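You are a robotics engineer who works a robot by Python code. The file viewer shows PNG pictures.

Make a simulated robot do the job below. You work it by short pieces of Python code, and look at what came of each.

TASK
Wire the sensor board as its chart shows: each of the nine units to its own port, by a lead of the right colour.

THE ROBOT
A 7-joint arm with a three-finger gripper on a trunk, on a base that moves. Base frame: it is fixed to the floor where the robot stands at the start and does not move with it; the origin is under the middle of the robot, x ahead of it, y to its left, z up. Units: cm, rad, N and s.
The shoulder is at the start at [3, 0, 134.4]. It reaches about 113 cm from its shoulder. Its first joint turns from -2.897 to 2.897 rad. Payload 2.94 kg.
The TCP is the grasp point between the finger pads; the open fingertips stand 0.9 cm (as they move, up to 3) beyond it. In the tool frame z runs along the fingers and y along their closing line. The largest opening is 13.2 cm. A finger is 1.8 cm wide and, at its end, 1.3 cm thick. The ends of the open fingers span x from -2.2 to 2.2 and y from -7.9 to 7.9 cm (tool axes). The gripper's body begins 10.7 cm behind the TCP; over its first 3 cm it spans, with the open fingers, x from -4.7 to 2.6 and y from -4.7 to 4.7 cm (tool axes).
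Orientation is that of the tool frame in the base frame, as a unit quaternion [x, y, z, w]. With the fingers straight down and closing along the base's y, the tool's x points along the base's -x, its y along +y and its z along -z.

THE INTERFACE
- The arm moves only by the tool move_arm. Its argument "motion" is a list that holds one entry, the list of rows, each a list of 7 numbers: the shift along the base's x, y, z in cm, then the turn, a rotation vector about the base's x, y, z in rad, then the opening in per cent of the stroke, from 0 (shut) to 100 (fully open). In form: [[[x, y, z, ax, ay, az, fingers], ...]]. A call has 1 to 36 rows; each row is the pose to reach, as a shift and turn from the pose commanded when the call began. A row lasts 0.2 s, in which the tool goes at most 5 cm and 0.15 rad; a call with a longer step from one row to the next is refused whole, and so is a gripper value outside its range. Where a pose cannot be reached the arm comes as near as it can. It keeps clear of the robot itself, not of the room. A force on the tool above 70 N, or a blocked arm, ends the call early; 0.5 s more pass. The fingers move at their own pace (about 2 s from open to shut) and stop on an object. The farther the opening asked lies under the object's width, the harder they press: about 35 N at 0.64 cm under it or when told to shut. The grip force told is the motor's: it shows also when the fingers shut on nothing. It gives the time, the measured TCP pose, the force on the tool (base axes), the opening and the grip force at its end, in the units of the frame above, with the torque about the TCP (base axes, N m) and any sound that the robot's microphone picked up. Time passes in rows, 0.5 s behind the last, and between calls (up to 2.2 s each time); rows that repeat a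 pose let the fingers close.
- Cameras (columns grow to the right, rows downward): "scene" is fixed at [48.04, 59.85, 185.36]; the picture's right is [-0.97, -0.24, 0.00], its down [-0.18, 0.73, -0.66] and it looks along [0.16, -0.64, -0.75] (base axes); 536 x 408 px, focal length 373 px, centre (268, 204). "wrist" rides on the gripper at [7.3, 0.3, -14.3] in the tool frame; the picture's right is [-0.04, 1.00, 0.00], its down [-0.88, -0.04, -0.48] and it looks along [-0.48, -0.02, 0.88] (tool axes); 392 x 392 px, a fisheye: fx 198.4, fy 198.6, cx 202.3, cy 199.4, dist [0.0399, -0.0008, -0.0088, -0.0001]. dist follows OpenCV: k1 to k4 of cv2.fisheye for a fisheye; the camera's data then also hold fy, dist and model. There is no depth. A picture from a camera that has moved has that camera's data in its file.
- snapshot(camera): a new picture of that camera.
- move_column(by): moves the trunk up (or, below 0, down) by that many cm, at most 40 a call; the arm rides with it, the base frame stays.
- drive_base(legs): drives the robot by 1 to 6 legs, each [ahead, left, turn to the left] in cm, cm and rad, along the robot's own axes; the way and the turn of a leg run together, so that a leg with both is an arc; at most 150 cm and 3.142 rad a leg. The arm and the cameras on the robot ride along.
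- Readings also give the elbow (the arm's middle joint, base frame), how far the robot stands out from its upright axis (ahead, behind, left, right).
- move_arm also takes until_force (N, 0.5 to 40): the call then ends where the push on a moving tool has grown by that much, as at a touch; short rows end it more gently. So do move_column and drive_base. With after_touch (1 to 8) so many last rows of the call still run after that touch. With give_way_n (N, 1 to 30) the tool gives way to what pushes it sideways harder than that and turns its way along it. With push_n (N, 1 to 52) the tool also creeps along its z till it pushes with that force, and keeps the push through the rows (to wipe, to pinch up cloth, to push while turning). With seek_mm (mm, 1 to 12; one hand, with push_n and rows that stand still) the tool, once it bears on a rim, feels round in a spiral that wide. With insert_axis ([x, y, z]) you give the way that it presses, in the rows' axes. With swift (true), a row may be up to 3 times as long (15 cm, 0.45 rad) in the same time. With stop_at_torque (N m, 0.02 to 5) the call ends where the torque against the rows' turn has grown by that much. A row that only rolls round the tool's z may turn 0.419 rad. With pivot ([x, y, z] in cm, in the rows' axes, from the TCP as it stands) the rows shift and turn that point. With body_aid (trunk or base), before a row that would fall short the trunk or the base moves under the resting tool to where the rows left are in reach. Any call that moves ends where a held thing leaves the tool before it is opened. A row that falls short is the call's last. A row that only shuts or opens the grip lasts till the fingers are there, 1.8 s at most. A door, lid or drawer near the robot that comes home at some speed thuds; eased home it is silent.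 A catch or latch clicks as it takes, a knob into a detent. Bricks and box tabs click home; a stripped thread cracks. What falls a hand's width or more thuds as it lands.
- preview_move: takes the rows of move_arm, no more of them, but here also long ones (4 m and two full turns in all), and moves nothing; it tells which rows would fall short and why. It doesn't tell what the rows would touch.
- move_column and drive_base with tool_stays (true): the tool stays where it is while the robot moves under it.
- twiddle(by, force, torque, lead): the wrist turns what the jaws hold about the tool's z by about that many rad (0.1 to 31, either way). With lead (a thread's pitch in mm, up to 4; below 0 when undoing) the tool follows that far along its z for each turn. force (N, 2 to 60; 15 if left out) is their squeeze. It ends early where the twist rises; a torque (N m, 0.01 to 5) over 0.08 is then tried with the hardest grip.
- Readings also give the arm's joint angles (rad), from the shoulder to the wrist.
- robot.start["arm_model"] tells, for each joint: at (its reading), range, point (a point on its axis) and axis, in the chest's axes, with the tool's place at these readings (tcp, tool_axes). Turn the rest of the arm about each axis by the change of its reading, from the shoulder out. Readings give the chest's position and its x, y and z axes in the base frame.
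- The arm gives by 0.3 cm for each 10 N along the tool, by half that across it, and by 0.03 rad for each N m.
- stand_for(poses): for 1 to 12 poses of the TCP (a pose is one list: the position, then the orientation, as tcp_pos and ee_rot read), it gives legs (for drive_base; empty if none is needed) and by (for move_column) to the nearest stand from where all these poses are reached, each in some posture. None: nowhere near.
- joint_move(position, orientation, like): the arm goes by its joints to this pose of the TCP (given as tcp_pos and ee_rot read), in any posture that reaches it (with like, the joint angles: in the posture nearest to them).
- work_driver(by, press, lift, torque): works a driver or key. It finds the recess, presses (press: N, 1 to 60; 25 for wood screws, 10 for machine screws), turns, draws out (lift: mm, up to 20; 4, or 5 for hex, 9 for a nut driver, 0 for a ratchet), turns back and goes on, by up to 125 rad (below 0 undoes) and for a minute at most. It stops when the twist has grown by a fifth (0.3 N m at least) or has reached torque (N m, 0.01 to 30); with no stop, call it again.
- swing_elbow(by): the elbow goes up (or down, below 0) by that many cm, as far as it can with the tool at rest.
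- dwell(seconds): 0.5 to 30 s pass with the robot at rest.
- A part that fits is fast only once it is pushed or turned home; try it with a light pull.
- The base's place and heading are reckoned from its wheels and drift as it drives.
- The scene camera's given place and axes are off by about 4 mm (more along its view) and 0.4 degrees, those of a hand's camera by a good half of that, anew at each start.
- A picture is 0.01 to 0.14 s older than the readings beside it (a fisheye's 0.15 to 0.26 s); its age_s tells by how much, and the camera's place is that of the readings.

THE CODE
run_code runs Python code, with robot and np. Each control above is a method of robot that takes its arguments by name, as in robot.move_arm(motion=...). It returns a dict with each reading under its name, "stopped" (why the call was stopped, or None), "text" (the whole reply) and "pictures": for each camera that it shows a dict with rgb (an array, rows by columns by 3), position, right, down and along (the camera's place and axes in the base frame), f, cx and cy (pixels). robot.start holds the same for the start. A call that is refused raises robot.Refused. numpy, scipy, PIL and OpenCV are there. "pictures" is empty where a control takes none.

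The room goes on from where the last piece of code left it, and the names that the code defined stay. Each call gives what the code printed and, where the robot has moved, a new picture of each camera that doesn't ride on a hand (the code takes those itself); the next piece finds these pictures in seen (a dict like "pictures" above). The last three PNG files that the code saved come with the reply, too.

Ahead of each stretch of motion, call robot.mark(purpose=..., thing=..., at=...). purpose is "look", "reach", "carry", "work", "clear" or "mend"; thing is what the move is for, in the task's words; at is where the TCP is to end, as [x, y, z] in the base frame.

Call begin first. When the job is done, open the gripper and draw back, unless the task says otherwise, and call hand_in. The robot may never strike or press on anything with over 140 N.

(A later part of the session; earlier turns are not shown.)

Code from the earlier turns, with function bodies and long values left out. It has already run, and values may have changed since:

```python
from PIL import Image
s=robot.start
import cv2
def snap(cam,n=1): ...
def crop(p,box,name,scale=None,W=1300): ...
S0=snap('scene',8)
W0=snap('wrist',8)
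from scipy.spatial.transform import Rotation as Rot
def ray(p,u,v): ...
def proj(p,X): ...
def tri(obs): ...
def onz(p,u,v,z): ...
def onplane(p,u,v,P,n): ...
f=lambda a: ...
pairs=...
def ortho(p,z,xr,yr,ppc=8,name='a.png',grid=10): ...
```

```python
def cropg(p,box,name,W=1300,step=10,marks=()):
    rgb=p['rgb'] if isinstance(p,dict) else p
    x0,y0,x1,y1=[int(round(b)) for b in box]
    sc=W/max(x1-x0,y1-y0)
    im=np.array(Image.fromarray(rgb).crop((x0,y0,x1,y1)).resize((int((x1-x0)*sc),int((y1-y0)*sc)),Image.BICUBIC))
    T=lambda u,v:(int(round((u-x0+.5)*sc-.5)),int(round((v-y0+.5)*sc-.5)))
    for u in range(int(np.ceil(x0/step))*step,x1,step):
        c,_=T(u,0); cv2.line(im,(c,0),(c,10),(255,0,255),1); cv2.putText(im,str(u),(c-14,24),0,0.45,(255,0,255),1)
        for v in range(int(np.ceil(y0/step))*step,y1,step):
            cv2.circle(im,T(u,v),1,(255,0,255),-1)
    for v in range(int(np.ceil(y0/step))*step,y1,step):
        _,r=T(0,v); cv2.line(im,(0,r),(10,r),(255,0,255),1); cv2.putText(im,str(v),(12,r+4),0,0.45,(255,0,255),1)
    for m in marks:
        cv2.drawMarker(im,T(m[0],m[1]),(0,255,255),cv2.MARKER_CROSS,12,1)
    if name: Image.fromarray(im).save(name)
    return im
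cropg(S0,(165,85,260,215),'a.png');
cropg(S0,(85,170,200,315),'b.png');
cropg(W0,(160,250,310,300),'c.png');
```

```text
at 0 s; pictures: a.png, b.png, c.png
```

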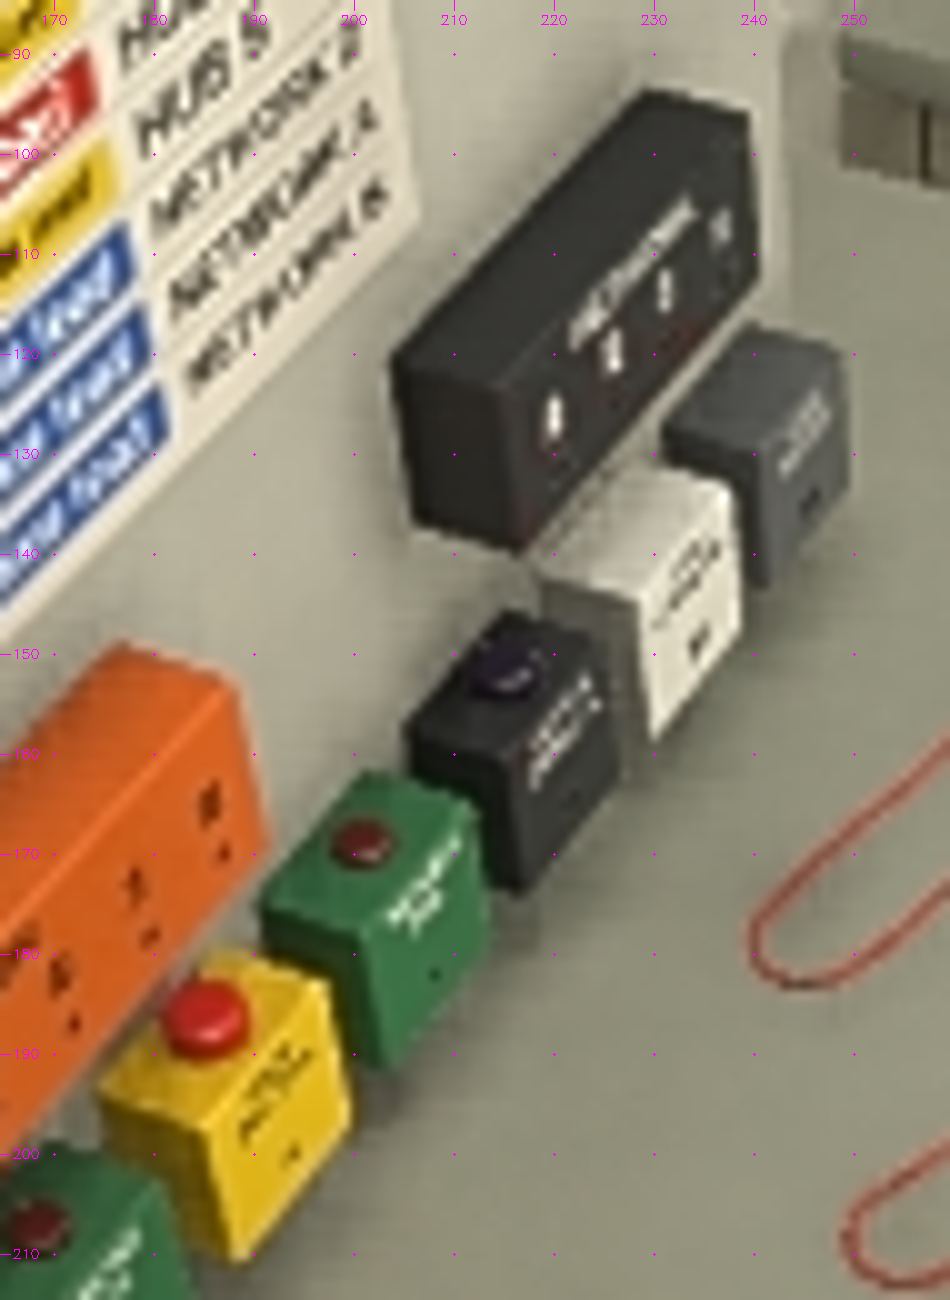

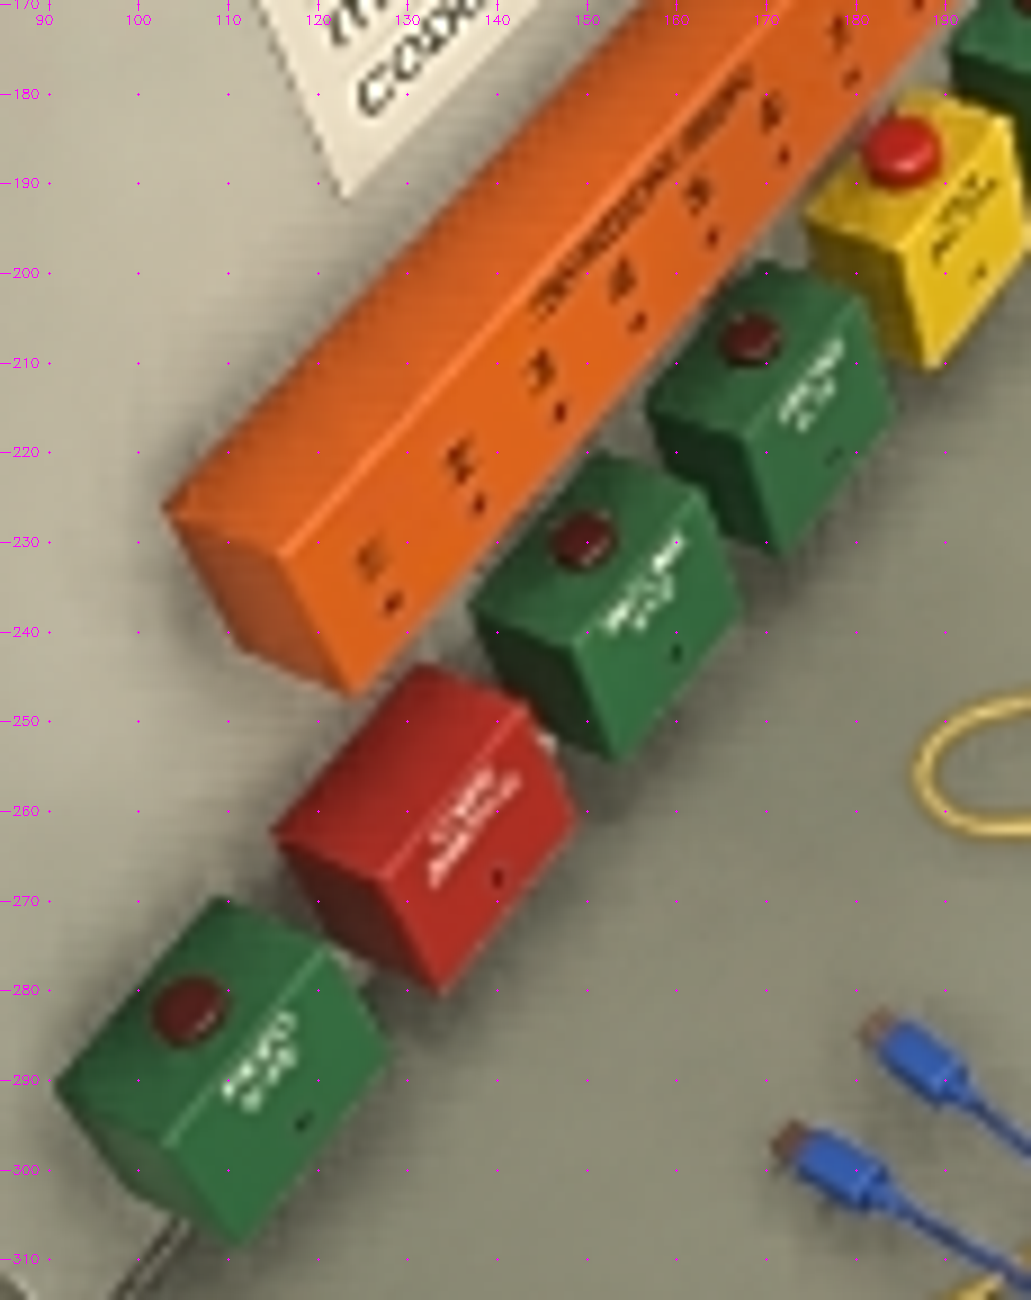

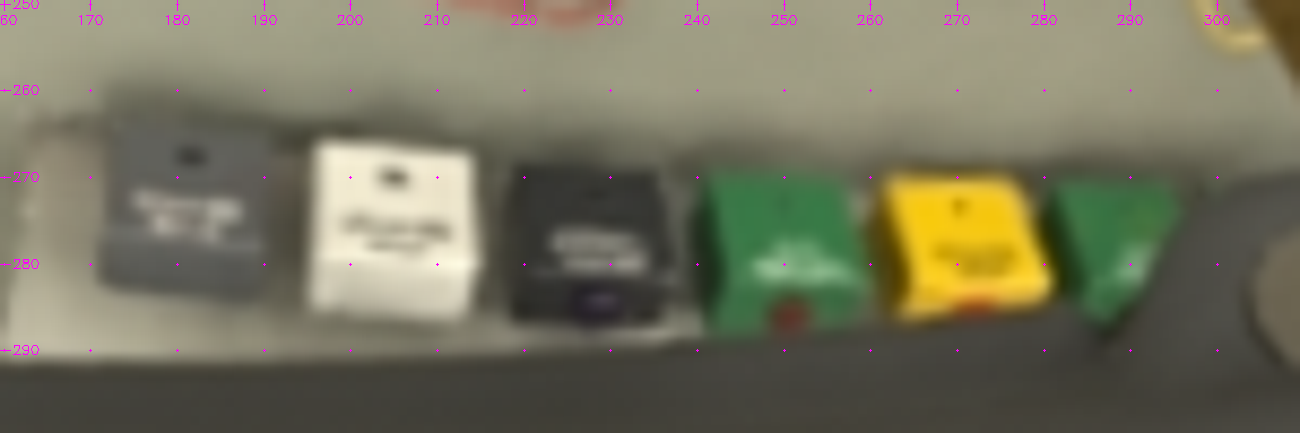

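```python
np.set_printoptions(precision=2,suppress=True,linewidth=160)
pp={'code':((245.7,134.7),(181.7,267.6)),'item':((234.5,149),(205.1,270)),'ret':((208,182),(250,272.8)),'stop':((193.7,200),(270.3,273.3)),
'stopbtn':((185,186),(272,286)),'retlens':((201,169),(250.6,286)),'depthlens':((215.5,151.5),(228.5,284))}
T={}
for k,(a,b) in pp.items():
    T[k]=tri([(S0,*a),(W0,*b)]); print(k,T[k])
yaw=np.deg2rad(-10.4)
Nn=np.array([np.cos(yaw),np.sin(yaw),0]); Uu=np.array([-np.sin(yaw),np.cos(yaw),0]); Zz=np.array([0,0,1.])
for k in T: print(k,T[k][0]@Nn,T[k][0]@Uu,T[k][0][2])
def front(p,d,ur,zr,ppc=12,name='a.png',grid=5):
    us=np.arange(ur[1],ur[0],-1/ppc); zs=np.arange(zr[1],zr[0],-1/ppc)
    U,Z=np.meshgrid(us,zs)
    P=d*Nn+U[...,None]*Uu+Z[...,None]*Zz
    uv=proj(p,P).astype(np.float32)
    im=np.ascontiguousarray(cv2.remap(p['rgb'],uv[...,0],uv[...,1],cv2.INTER_CUBIC))
    if grid:
        for z in np.arange(np.ceil(zr[0]/grid)*grid,zr[1],grid):
            r=int((zr[1]-z)*ppc); cv2.line(im,(0,r),(15,r),(255,0,255),1); cv2.putText(im,'%g'%z,(16,r+4),0,0.45,(255,0,255),1)
        for u in np.arange(np.ceil(ur[0]/grid)*grid,ur[1],grid):
            c=int((ur[1]-u)*ppc); cv2.line(im,(c,0),(c,10),(255,0,255),1);cv2.putText(im,'%g'%u,(c-10,24),0,0.45,(255,0,255),1)
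    if name: Image.fromarray(im).save(name)
    return im
d0=np.mean([T[k][0]@Nn for k in ['code','item','ret','stop']]); print(d0)
front(S0,d0,(-50,55),(82,120),14,'a.png');
front(S0,d0+5,(-50,55),(100,160),14,'b.png');
```

```text
code (array([ 85.07, -53.43,  90.82]), [0.6859027909823951, 0.6859027909823954])
item (array([ 86.79, -43.96,  90.87]), [0.6829030599215422, 0.6829030599215373])
ret (array([ 90.6 , -24.89,  90.59]), [0.7462039384964415, 0.7462039384964548])
stop (array([ 92.25, -15.53,  90.67]), [0.819055405902427, 0.8190554059024417])
stopbtn (array([ 94.43, -15.86,  96.34]), [1.0269674462284333, 1.026967446228447])
retlens (array([ 92.69, -25.34,  96.06]), [0.6898308080011968, 0.6898308080011815])
depthlens (array([ 90.56, -34.81,  96.13]), [0.988803344553257, 0.9888033445532494])
code 93.32013681800726 -37.196125842765795 90.82154318955419
item 93.29764642259667 -27.574163725111994 90.86579178800605
ret 93.6098147130645 -8.1281712531815 90.5946862845369
stop 93.54072630975583 1.3834785212499452 90.66761477301385
stopbtn 95.74505557176138 1.4507971406982243 96.33544370782425
retlens 95.73893538977705 -8.196198296436469 96.06399868150906
depthlens 95.35862924980913 -17.886253942562092 96.12505035824933
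93.44208106585606
at 0 s; pictures: a.png, b.png
```

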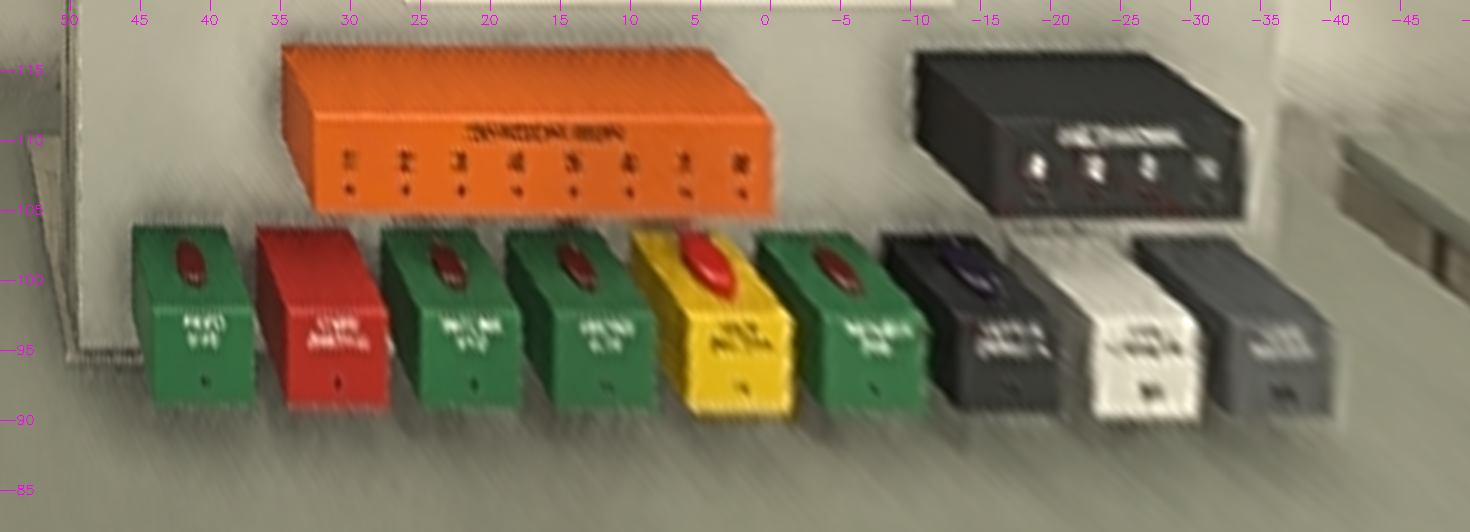

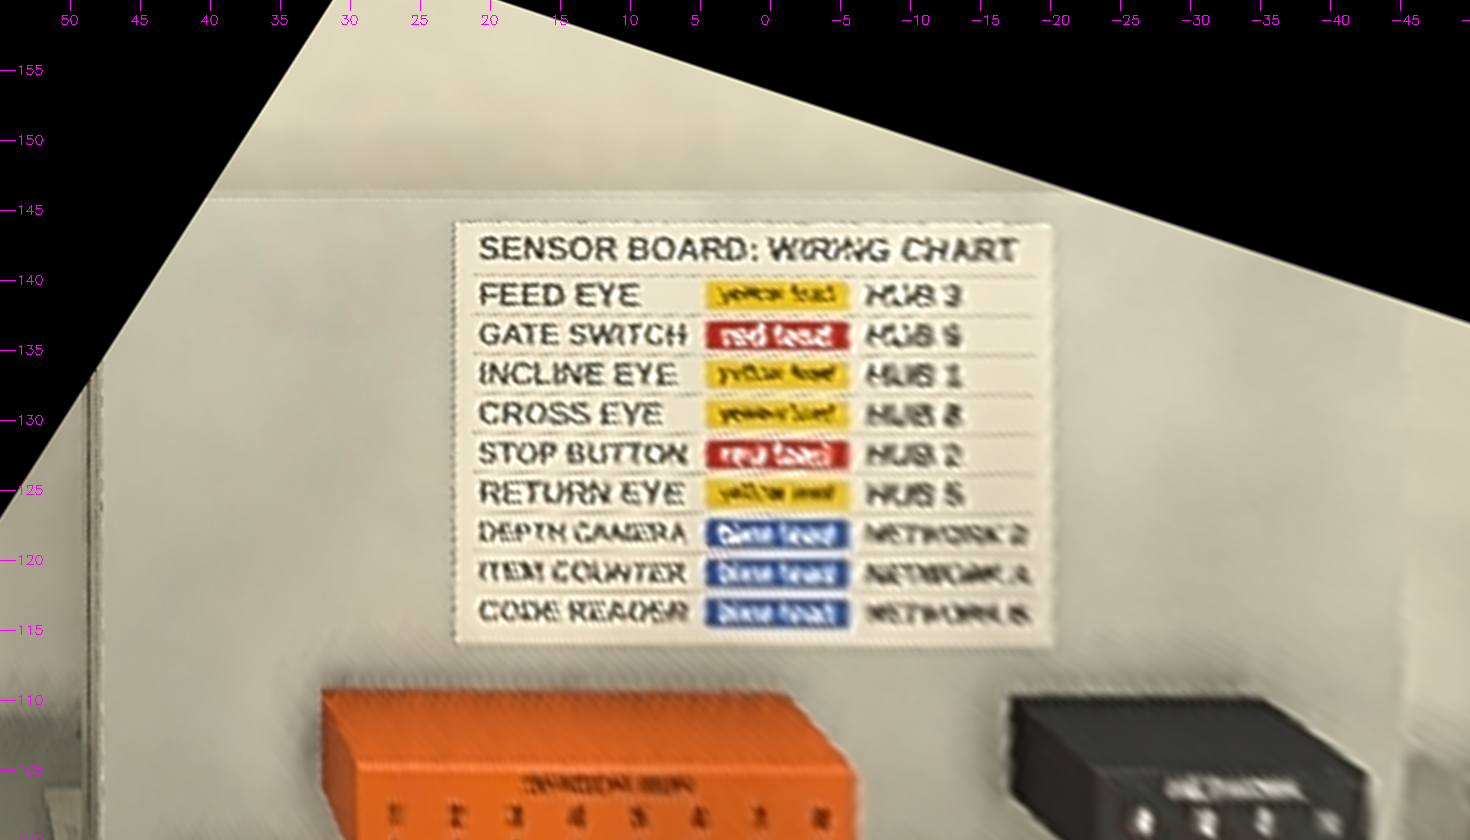

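```python
R0=Rot.from_quat([0,1,0,0])
def hand(psi,theta,roll=0):
    return Rot.from_euler('z',psi,degrees=True)*Rot.from_euler('x',roll,degrees=True)*Rot.from_euler('y',-theta,degrees=True)*R0
class St: pass
st=St(); st.p=np.array(s['tcp_pos'],float); st.R=Rot.from_quat(s['ee_rot']); st.g=100.; st.last=s; st.log=[]
def plan(wps,v=4.0,w=0.12,ease=True,blend=True):
    """wps: list of (pos,Rot,grip). Returns absolute poses along a blended, eased path."""
    P=[st.p]+[np.array(x[0],float) for x in wps]; R=[st.R]+[x[1] for x in wps]; G=[st.g]+[x[2] for x in wps]
    dense=[]
    for i in range(len(wps)):
        rv=(R[i+1]*R[i].inv()).as_rotvec()
        L=max(np.linalg.norm(P[i+1]-P[i])/v,np.linalg.norm(rv)/w,1e-3)
        n=max(2,int(np.ceil(L*20)))
        for t in np.arange(n)/n:
            q=(Rot.from_rotvec(rv*t)*R[i]).as_quat()
            if dense and q@dense[-1][3:7]<0:q=-q
            dense.append(np.r_[P[i]+(P[i+1]-P[i])*t,q,G[i]+(G[i+1]-G[i])*t])
    q=R[-1].as_quat()
    if q@dense[-1][3:7]<0:q=-q
    dense.append(np.r_[P[-1],q,G[-1]])
    D=np.array(dense)
    if blend and len(wps)>1:
        k=14; k=min(k,len(D)-1)
        E=np.vstack([2*D[0]-D[k:0:-1],D,2*D[-1]-D[-2:-k-2:-1]])
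        ker=np.ones(2*k+1)/(2*k+1)
        D=np.stack([np.convolve(E[:,j],ker,'valid') for j in range(8)],1)
    Q=Rot.from_quat(D[:,3:7])
    ds=np.maximum(np.maximum(np.linalg.norm(np.diff(D[:,:3],axis=0),axis=1)/v,(Q[1:]*Q[:-1].inv()).magnitude()/w),1e-6)
    S=np.r_[0,np.cumsum(ds)]; L=S[-1]
    if ease and L>1.5:
        n=int(np.ceil(L+1.3)); sp=np.ones(n); sp[0]=0.5; sp[-1]=0.35
        if n>3: sp[-2]=0.8
        ss=np.cumsum(sp)/sp.sum()*L
    else:
        n=max(1,int(np.ceil(L-1e-6))); ss=np.arange(1,n+1)/n*L
    out=[]
    for x in ss:
        d=np.array([np.interp(x,S,D[:,j]) for j in range(8)])
        out.append((d[:3],Rot.from_quat(d[3:7]),float(np.clip(d[7],0,100))))
    return out
def rows_of(poses):
    return [[*map(float,p-st.p),*map(float,(R*st.R.inv()).as_rotvec()),float(g)] for p,R,g in poses]
def brief(r):
    print('t',r['time_s'],'tcp',r['tcp_pos'],'F',r['force'],'T',r['torque'],'w',r['gripper_width'],'gf',r['gripper_force'],'stop',r['stopped'])
    extra=[l for l in r['text'].split('\n') if l.split(':')[0] not in ('time_s','tcp_pos','ee_rot','force','torque','gripper_width','gripper_force','joint angles','elbow','trunk travel left (down, up)','robot x, y, heading','stands out','chest position','chest axes')]
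    print('   q',r['joint angles'],'elbow',r['elbow'],'chest',r['chest position'],' | '.join(extra))
def sync(r):
    st.p=np.array(r['tcp_pos'],float); st.R=Rot.from_quat(r['ee_rot'])
def run(poses,quiet=False,resync=False,**kw):
    i=0
    while i<len(poses):
        ch=poses[i:i+36]
        while (ch[-1][1]*st.R.inv()).magnitude()>2.9 or any((c[1]*st.R.inv()).magnitude()>3.0 for c in ch): ch=ch[:-1]
        r=robot.move_arm(motion=[rows_of(ch)],**kw); st.last=r; st.log.append(r['text'])
        i+=len(ch)
        st.g=ch[-1][2]
        if r['stopped'] or resync:
            sync(r)
            if r['stopped']: break
        else: st.p,st.R=ch[-1][0].copy(),ch[-1][1]
    if not quiet:
        brief(r); print('   err',np.array(r['tcp_pos'])-poses[-1][0],np.rad2deg((Rot.from_quat(r['ee_rot'])*poses[-1][1].inv()).as_rotvec()))
    return r
def go(wps,v=4.0,w=0.12,hold=0,**kw):
    ps=plan(wps,v,w); ps+= [ps[-1]]*hold
    return run(ps,**kw)
def prev(wps):
    ps=plan(wps,4.8,0.145)
    if len(ps)>36: ps=[ps[i] for i in np.linspace(0,len(ps)-1,36).astype(int)]
    r=robot.preview_move(motion=[rows_of(ps)]); print(r['text']); return r
prev([((20,-48,102),hand(15,45),100)])
poses=[]
for u,z in [(40,94),(-37,94),(30,108),(-31,108)]:
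    poses.append(list((93.4-2.5)*Nn+u*Uu+z*Zz)+list(hand(-10.4,14).as_quat()))
for x,y,h in [(53.5,-27.5,70),(61,-15,-155),(71,-65,-108),(52,-45,-130),(86,17,-15),(76,32,88)]:
    poses.append([x,y,88]+list(hand(h,14).as_quat()))
poses=[[float(a) for a in p] for p in poses]
print(robot.stand_for(poses=poses)['text'])
for p in poses: print(np.array(p[:3]),robot.stand_for(poses=[p])['text'])
```

```text
every row is in reach
legs: [[30.0, -7.5, 0.0]]
by: 0.0
[96.63 22.93 94.  ] legs: [[22.5, 7.5, 0.0]]
by: 0.0
[ 82.73 -52.8   94.  ] legs: [[22.5, -7.5, 0.0]]
by: 0.0
[ 94.82  13.1  108.  ] legs: [[22.5, 0.0, 0.0]]
by: 0.0
[ 83.81 -46.9  108.  ] legs: [[15.0, -15.0, 0.0]]
by: 0.0
[ 53.5 -27.5  88. ] legs: []
by: 0.0
[ 61. -15.  88.] legs: []
by: 0.0
[ 71. -65.  88.] legs: [[22.5, -15.0, 0.0]]
by: 0.0
[ 52. -45.  88.] legs: []
by: 0.0
[86. 17. 88.] legs: [[15.0, 0.0, 0.0]]
by: 0.0
[76. 32. 88.] legs: [[15.0, 0.0, 0.0]]
by: 0.0
at 0 s; pictures: scene
```

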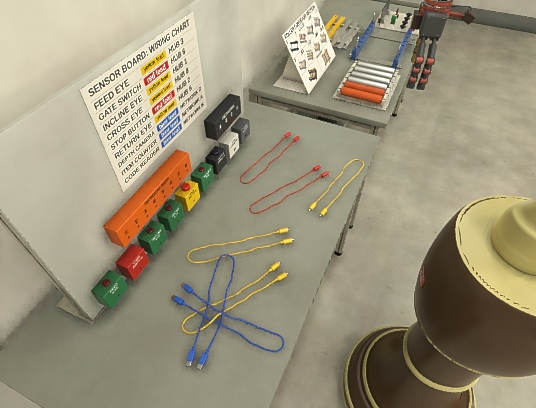

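```python
robot.mark(purpose='look',thing='the bench front and the two leads not on the table top',at=[20,-48,102])
r=go([((20,-48,102),hand(15,45),100)])
W1=snap('wrist',6)
def show(p,name,rot=True,sc=3):
    im=Image.fromarray(p['rgb']).resize((392*sc,392*sc),Image.BICUBIC)
    (im.rotate(180) if rot else im).save(name)
show(W1,'a.png')
```

```text
t 3.2 tcp [20.15, -47.74, 102.13] F [-0.5, 0.3, 0.5] T [0.01, -0.04, 0.02] w 13.2 gf 0.2 stop None
   q [1.595, 0.429, 0.836, 1.463, 0.97, 0.967, -2.656] elbow [2.38, -31.85, 157.68] chest [0.04, -0.33, 134.33] joints allow a turn about the tool's z of: [5.76, -0.349]
   err [0.15 0.26 0.13] [-0.02  0.04  0.05]
at 3 s; pictures: scene, a.png
```

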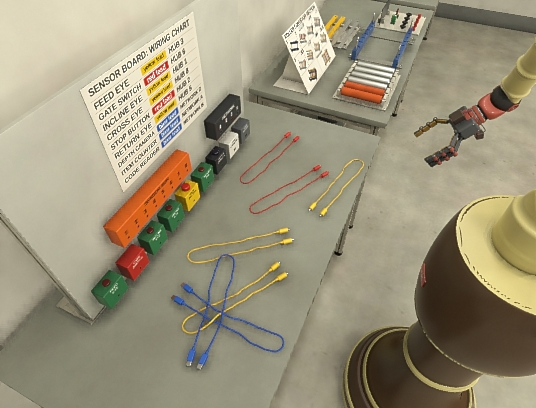

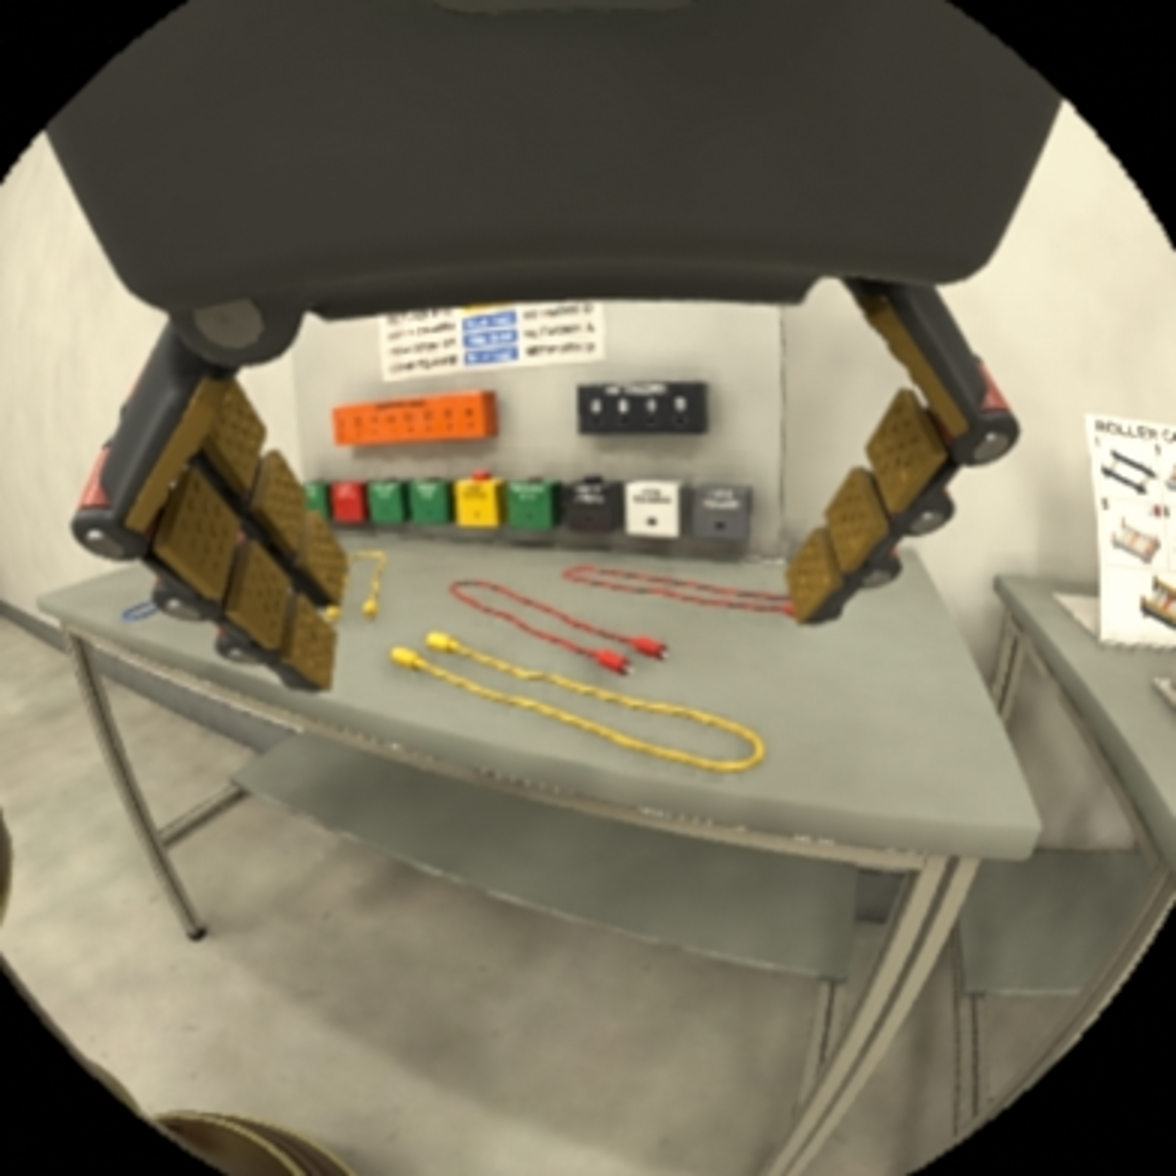

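```python
r=prev([((10,-62,118),hand(-80,48),100),((-30,-55,125),hand(-170,50),100)])
if 'every row' in r['text']:
    robot.mark(purpose='look',thing='the missing yellow and blue leads',at=[-30,-55,125])
    go([((10,-62,118),hand(-80,48),100)])
    W2=snap('wrist',4); show(W2,'a.png')
    go([((-30,-55,125),hand(-170,50),100)])
    W3=snap('wrist',4); show(W3,'b.png')
```

```text
would fall short: row 13, 14, 15, 16, 17, 18, 19, 20, 21, 22, 23, 24 (row 13: the arm would meet the robot's body; short by 1.6 cm and 0.07 rad; another posture of the arm reaches the last pose; with body_aid the robot looks for a place from which the rows are in reach)
at 3 s; pictures: scene
```

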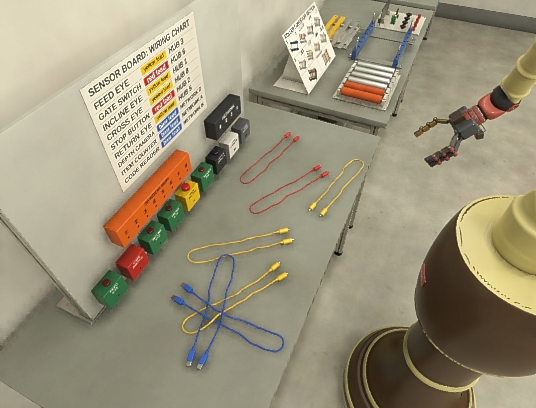

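```python
A=((12,-75,116),hand(-80,42),100); B=((-22,-62,120),hand(-175,42),100)
r=prev([A,B])
if 'every row' in r['text']:
    robot.mark(purpose='look',thing='the missing yellow and blue leads',at=list(B[0]))
    go([A])
    W2=snap('wrist',4); show(W2,'a.png')
```

```text
would fall short: row 23, 24, 25 (row 23: joint 6 at its end (1 is at the shoulder); short by 1.4 cm and 2.548 rad; another posture of the arm reaches the last pose; with body_aid the robot looks for a place from which the rows are in reach)
at 3 s; pictures: scene
```

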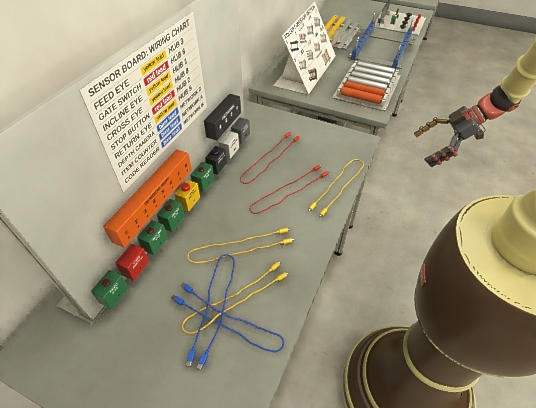

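```python
robot.mark(purpose='look',thing='the missing yellow and blue leads',at=list(B[0]))
go([A])
W2=snap('wrist',4); show(W2,'a.png')
r=prev([B])
```

```text
t 7.7 tcp [11.87, -74.93, 116.15] F [0.3, -1.0, 0.3] T [0.01, 0.02, -0.01] w 13.2 gf 0.1 stop None
   q [1.475, 0.258, 0.735, 1.429, 1.824, 0.056, -1.883] elbow [5.45, -26.58, 164.87] chest [0.09, -0.37, 134.33] joints allow a turn about the tool's z of: [5.76, -2.618]
   err [-0.13  0.07  0.15] [ 0.07 -0.08  0.2 ]
every row is in reach
at 8 s; pictures: scene, a.png
```

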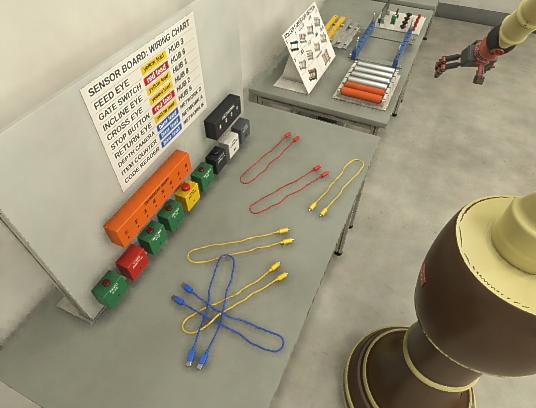

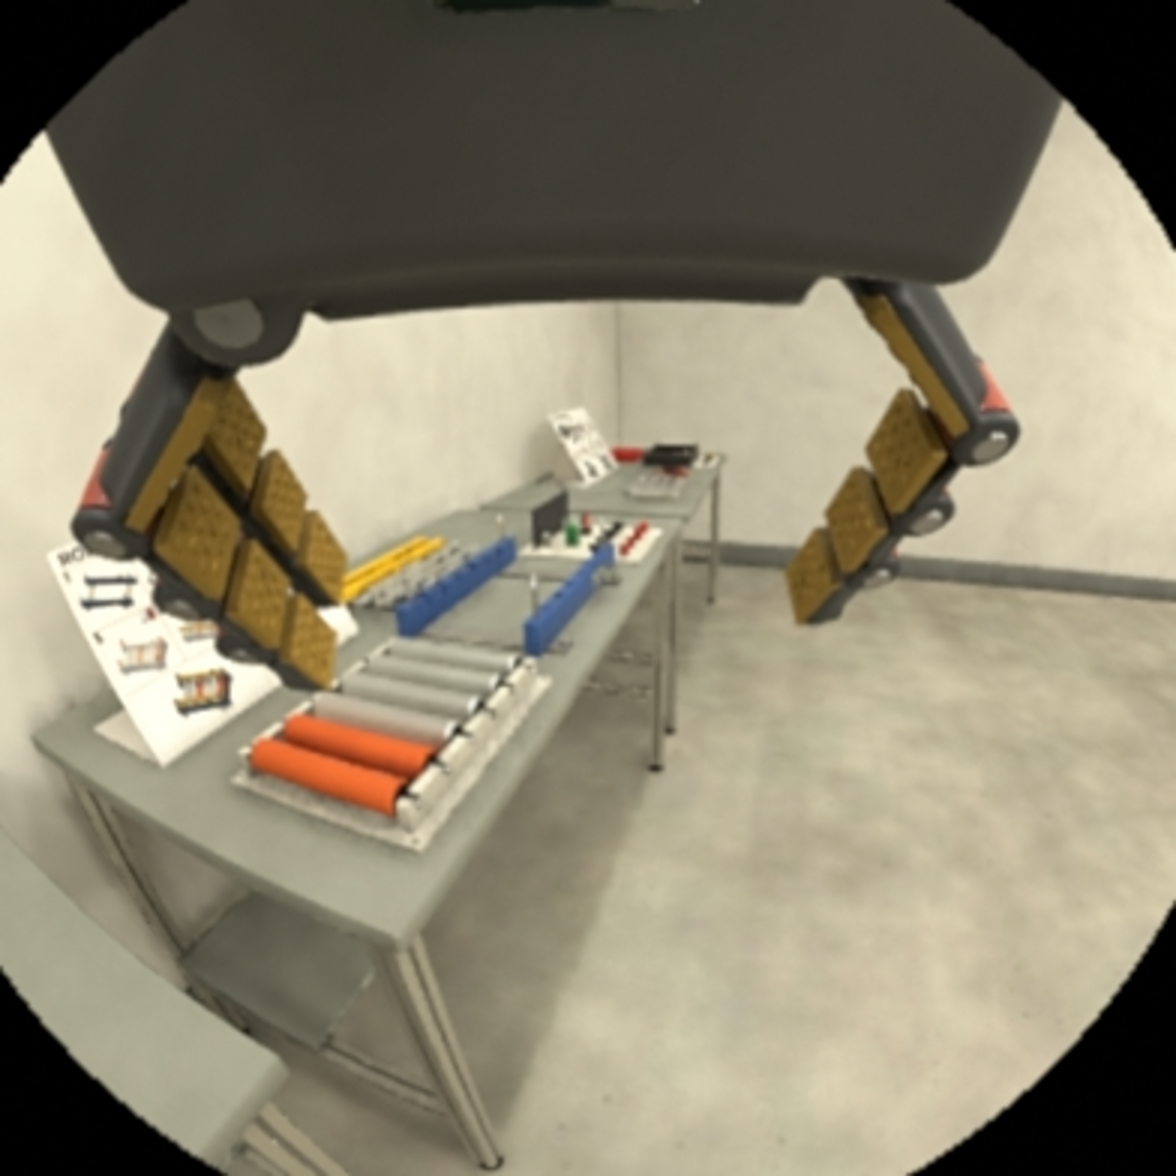

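```python
go([B])
W3=snap('wrist',4); show(W3,'b.png')
crop(W2['rgb'][::-1,::-1].copy(),(150,120,260,200),'c.png')
```

```text
t 12.4 tcp [-22.08, -61.99, 120.1] F [0.3, -1.0, -0.5] T [0.0, 0.0, 0.01] w 13.2 gf 0.1 stop None
   q [1.691, 0.188, 0.89, 1.176, 2.215, -0.956, -1.19] elbow [-0.14, -25.94, 163.3] chest [-0.14, -0.41, 134.38] joints allow a turn about the tool's z of: [4.363, -1.92]
   err [-0.08  0.01  0.1 ] [ 0.3  -0.22 -0.08]
at 12 s; pictures: scene, b.png, c.png
```

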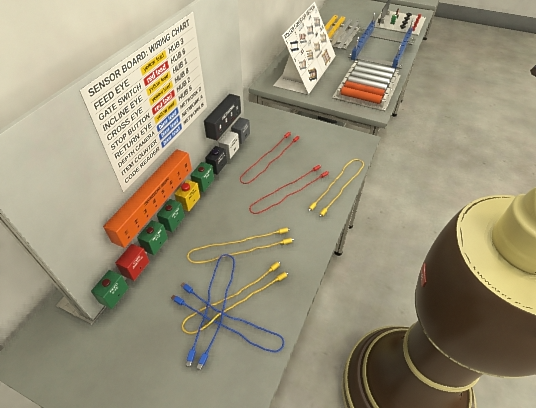

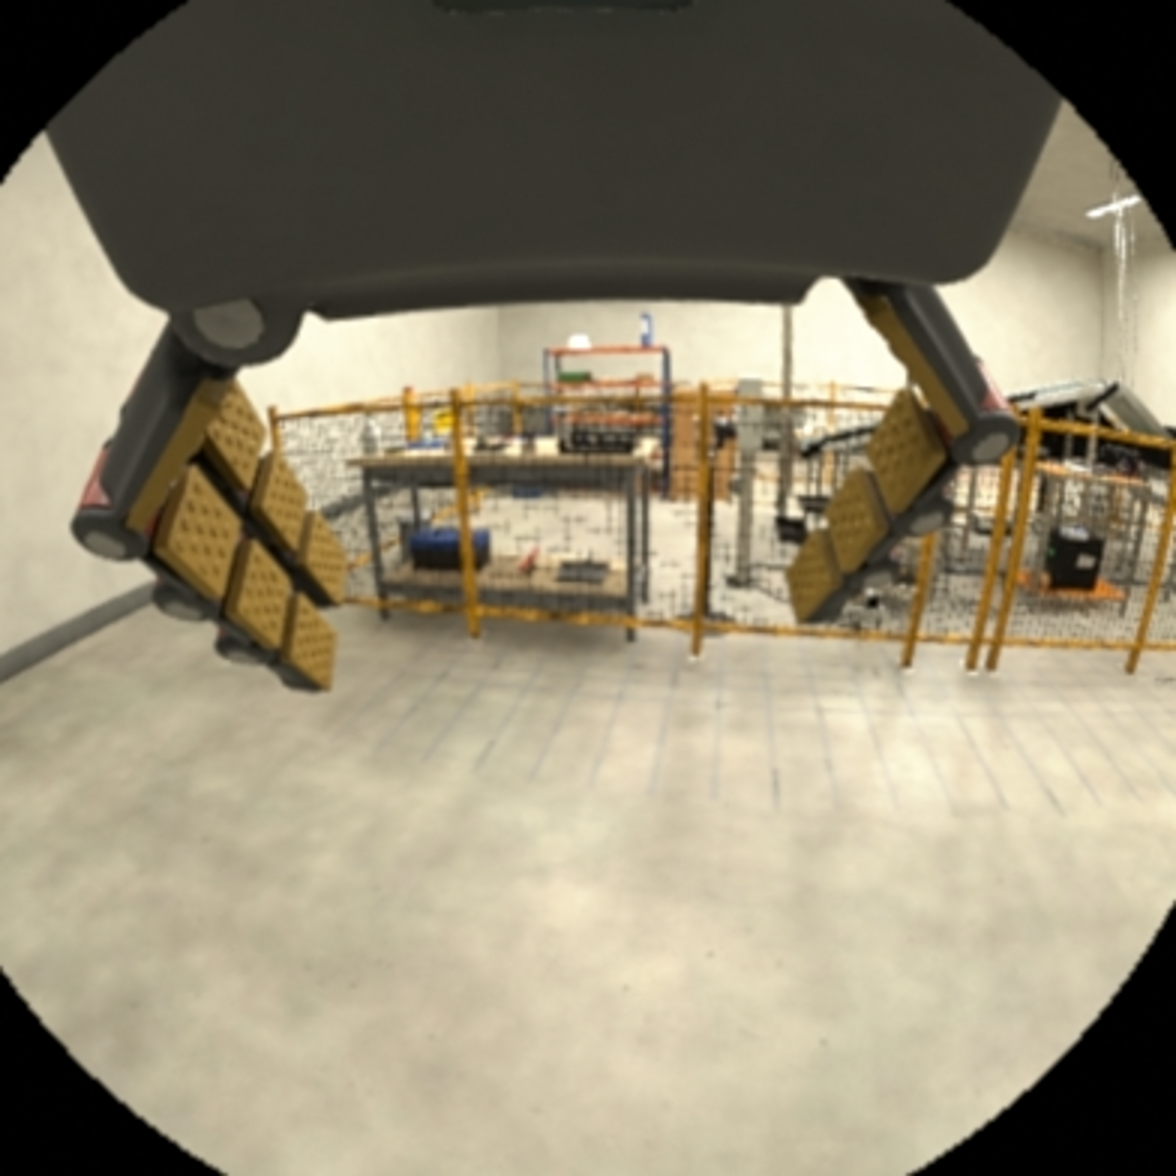

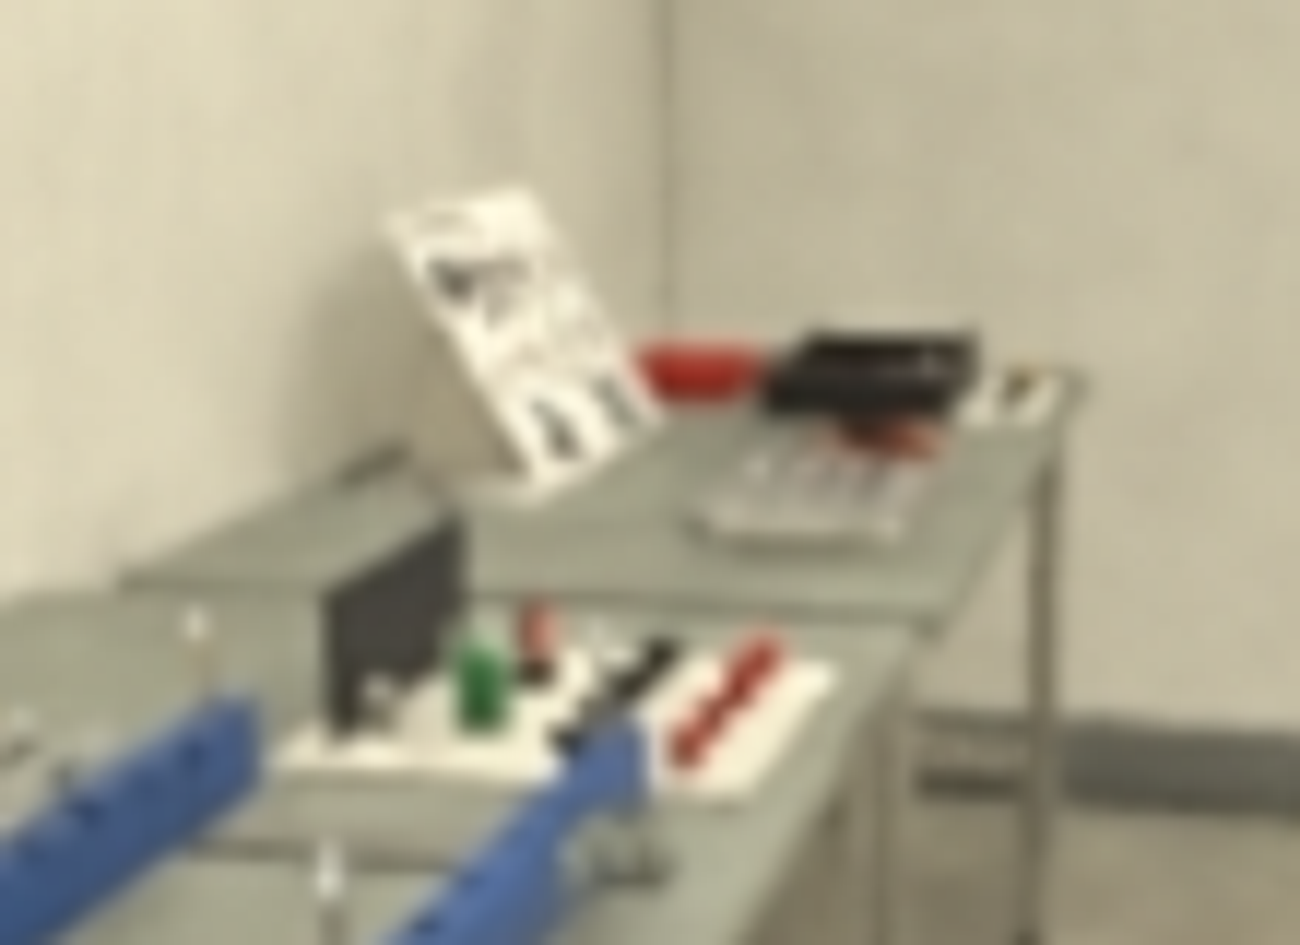

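```python
from scipy.optimize import least_squares
am=s['arm_model']; QA=np.array(am['at']); QR=np.array(am['range']); PT=np.array(am['point']); AX=np.array(am['axis']); AX/=np.linalg.norm(AX,axis=1)[:,None]
def fk(q,chest=(0.25,-0.2,134.27),pts=False):
    R=np.eye(3); t=np.zeros(3); J=[]
    for i in range(7):
        J.append(R@PT[i]+t+chest)
        Ri=Rot.from_rotvec(AX[i]*(q[i]-QA[i])).as_matrix()
        t=t+R@(PT[i]-Ri@PT[i]); R=R@Ri
    p=R@np.array(am['tcp'])+t+np.array(chest); Rt=R@np.array(am['tool_axes']).T
    return (p,Rot.from_matrix(Rt),np.array(J)) if pts else (p,Rot.from_matrix(Rt))
def ik(p,R,chest,q0=None):
    if q0 is None:
        a=-np.arctan2(p[1]-chest[1],p[0]-chest[0]-3); q0=np.array([a,0.4,0.5,1.1,0,1.0,0.])
        hd=R.apply([-1,0,0]); q0[6]=np.clip((-np.arctan2(hd[1],hd[0])-a+np.pi)%(2*np.pi)-np.pi,-2.9,2.9)
    q0=np.clip(q0,QR[:,0]+1e-3,QR[:,1]-1e-3)
    def res(q):
        pp,RR=fk(q,chest); return np.r_[pp-p,30*(RR*R.inv()).as_rotvec(),0.05*(q-q0)]
    o=least_squares(res,q0,bounds=(QR[:,0],QR[:,1])); return o.x,np.linalg.norm(o.fun[:6])
print(fk(st.last['joint angles'],st.last['chest position'])[0],st.last['tcp_pos'])
for bx,by in [(19,-7),(22,-8)]:
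    ch=np.array([bx,by,134.3]); print('stand',bx,by,'n',ch@Nn,'u',ch@Uu)
    for p in poses:
        q,e=ik(np.array(p[:3]),Rot.from_quat(p[3:]),ch); _,_,J=fk(q,ch,True)
        print(np.array(p[:3]),q,round(e,2),'wrist dist',round(np.linalg.norm(J[5]-J[1]),1))
# trunk silhouette radius against height
for uv in [(415,290),(416,310),(404,340),(420,320),(344,380),(430,240)]:
    o,d=ray(S0,*uv); t=-(o[:2]@d[:2])/(d[:2]@d[:2]); X=o+d*t; print(uv,X,np.hypot(X[0],X[1]))
```

```text
[-22.49 -61.8  120.64] [-22.08, -61.99, 120.1]
stand 19 -7 n 19.95149196220825 u -3.4551365359330615
[96.63 22.93 94.  ] [-0.42  0.99  0.52  0.77 -0.22  0.67  0.77] 0.0 wrist dist 76.6
[ 82.73 -52.8   94.  ] [ 0.69  0.84  0.64  0.9   0.22  0.56 -0.68] 0.0 wrist dist 72.2
[ 94.82  13.1  108.  ] [-0.31  0.61  0.61  1.03 -0.18  0.69  0.61] 0.0 wrist dist 70.0
[ 83.81 -46.9  108.  ] [ 0.61  0.55  0.65  1.08  0.17  0.64 -0.55] 0.0 wrist dist 68.0
[ 53.5 -27.5  88. ] [ 0.74  0.14  1.41  1.34  0.59  0.41 -2.52] 0.0 wrist dist 44.9
[ 61. -15.  88.] [ 0.12  0.42  1.05  1.44 -0.29  0.46  2.85] 0.0 wrist dist 49.9
[ 71. -65.  88.] [ 0.79  1.04  0.57  0.77 -0.35  0.68  1.35] 0.0 wrist dist 75.9
[ 52. -45.  88.] [ 0.77  0.3   1.31  1.16 -0.61  0.43  2.07] 0.0 wrist dist 52.1
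[86. 17. 88.] [-0.41  0.74  0.86  0.96 -0.38  0.42  1.01] 0.0 wrist dist 66.6
[76. 32. 88.] [-0.54  0.72  0.88  0.96  0.46  0.49 -1.39] 0.0 wrist dist 66.2
stand 22 -8 n 23.08272551989897 u -3.897150570994768
[96.63 22.93 94.  ] [-0.45  0.91  0.59  0.84 -0.24  0.62  0.82] 0.0 wrist dist 74.3
[ 82.73 -52.8   94.  ] [ 0.7   0.76  0.72  0.97  0.25  0.5  -0.73] 0.0 wrist dist 69.3
[ 94.82  13.1  108.  ] [-0.33  0.53  0.66  1.1  -0.19  0.65  0.66] 0.0 wrist dist 67.5
[ 83.81 -46.9  108.  ] [ 0.62  0.47  0.7   1.16  0.19  0.6  -0.58] 0.0 wrist dist 65.0
[ 53.5 -27.5  88. ] [ 0.77  0.05  1.49  1.37  0.61  0.4  -2.57] 0.0 wrist dist 42.3
[ 61. -15.  88.] [ 0.11  0.36  1.11  1.49 -0.31  0.42  2.89] 0.0 wrist dist 47.1
[ 71. -65.  88.] [ 0.81  0.95  0.66  0.83 -0.37  0.62  1.37] 0.0 wrist dist 73.2
[ 52. -45.  88.] [ 0.8   0.2   1.41  1.17 -0.65  0.41  2.07] 0.0 wrist dist 49.5
[86. 17. 88.] [-0.45  0.67  0.94  0.99 -0.42  0.39  1.09] 0.0 wrist dist 64.4
[76. 32. 88.] [-0.58  0.66  0.95  0.98  0.48  0.45 -1.38] 0.0 wrist dist 64.3
(415, 290) [16.35 -7.67 77.47] 18.057370127049094
(416, 310) [12.91 -6.8  66.61] 14.592467484525566
(404, 340) [10.67 -6.05 43.42] 12.26723317975277
(420, 320) [10.26 -5.9  62.05] 11.838084900600046
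(344, 380) [ 23.28  -8.44 -25.9 ] 24.761897278229995
(430, 240) [ 19.71  -8.21 102.92] 21.35428505427241
at 12 s; pictures: none, as the robot has not moved
```

```python
robot.mark(purpose='reach',thing='the stand in front of the sensor board',at=[-3.5,-69,120])
r=robot.drive_base(legs=[[18.5,-7,0]]); brief(r); print(r['robot x, y, heading']); sync(r); st.last=r
pL=np.array([66,22,122.]); RL=hand(85,38)
q,e=ik(pL,RL,r['chest position']); print(q,e)
```

```text
t 14.7 tcp [-3.16, -69.18, 120.22] F [0.3, 0.3, -0.1] T [-0.01, -0.02, 0.0] w 13.2 gf 0.1 stop None
   q [1.689, 0.187, 0.892, 1.176, 2.21, -0.956, -1.185] elbow [18.79, -32.82, 162.99] chest [18.92, -7.54, 134.38] 
[19.32, -7.16, -0.002]
[-0.29 -0.29  1.08  1.55  0.95  0.78 -1.89] 0.00037442907539470265
at 15 s; pictures: scene
```

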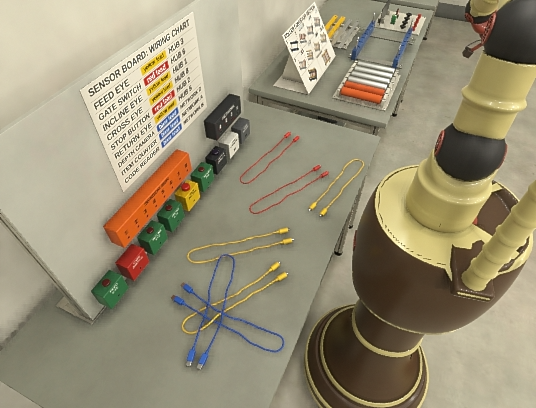

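```python
def B_(n,u,z): return n*Nn+u*Uu+z*Zz
def nuz(p): p=np.asarray(p); return np.array([p@Nn,p@Uu,p[2]])
ch=np.array(st.last['chest position'])
for p,R in [(B_(82,-14,122),hand(0,56)),(B_(83,-26,100),hand(-10,40)),(B_(83,18,100),hand(-10,40)),(B_(70,40,112),hand(85,38))]:
    q,e=ik(p,R,ch); print(p,q,e)
```

```text
[ 78.13 -28.57 122.  ] [ 0.56 -0.69  1.66  1.32  1.67  0.45 -2.01] 0.0011038932378290146
[ 76.94 -40.56 100.  ] [ 0.67 -0.03  1.66  0.89  1.6   0.31 -1.99] 0.0015526133789812264
[ 84.89   2.72 100.  ] [-0.27  0.46  0.73  1.66  0.69 -0.45 -0.29] 0.00035473521084833744
[ 76.07  26.71 112.  ] [-0.32  0.08  1.16  1.14  1.    0.74 -1.92] 0.00037655192407625706
at 15 s; pictures: none, as the robot has not moved
```

```python
p=B_(84,-3,121); R=hand(-10,56)
q,e=ik(p,R,ch,np.array([0.17,0.0,1.0,1.4,0,-0.3,0])); print(p,q,e)
robot.mark(purpose='look',thing='the wiring chart',at=list(map(float,p)))
try:
    r=robot.joint_move(position=list(map(float,p)),orientation=list(map(float,R.as_quat())),like=list(map(float,q)))
    brief(r); st.last=r; st.p=p; st.R=R
    W4=snap('wrist',6); show(W4,'a.png')
except robot.Refused as ex: print('refused',ex)
```

```text
[ 82.08 -18.11 121.  ] [ 0.18 -0.26  1.08  1.75 -0.01 -0.4   0.01] 4.9037099707747286e-05
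t 20.2 tcp [82.21, -18.2, 121.05] F [-0.3, 0.4, 0.6] T [-0.01, -0.02, 0.0] w 13.2 gf 0.1 stop None
   q [0.188, -0.225, 0.995, 1.829, -0.035, -0.438, 0.023] elbow [35.32, -9.66, 169.18] chest [19.41, -6.99, 134.44]
at 20 s; pictures: scene, a.png
```

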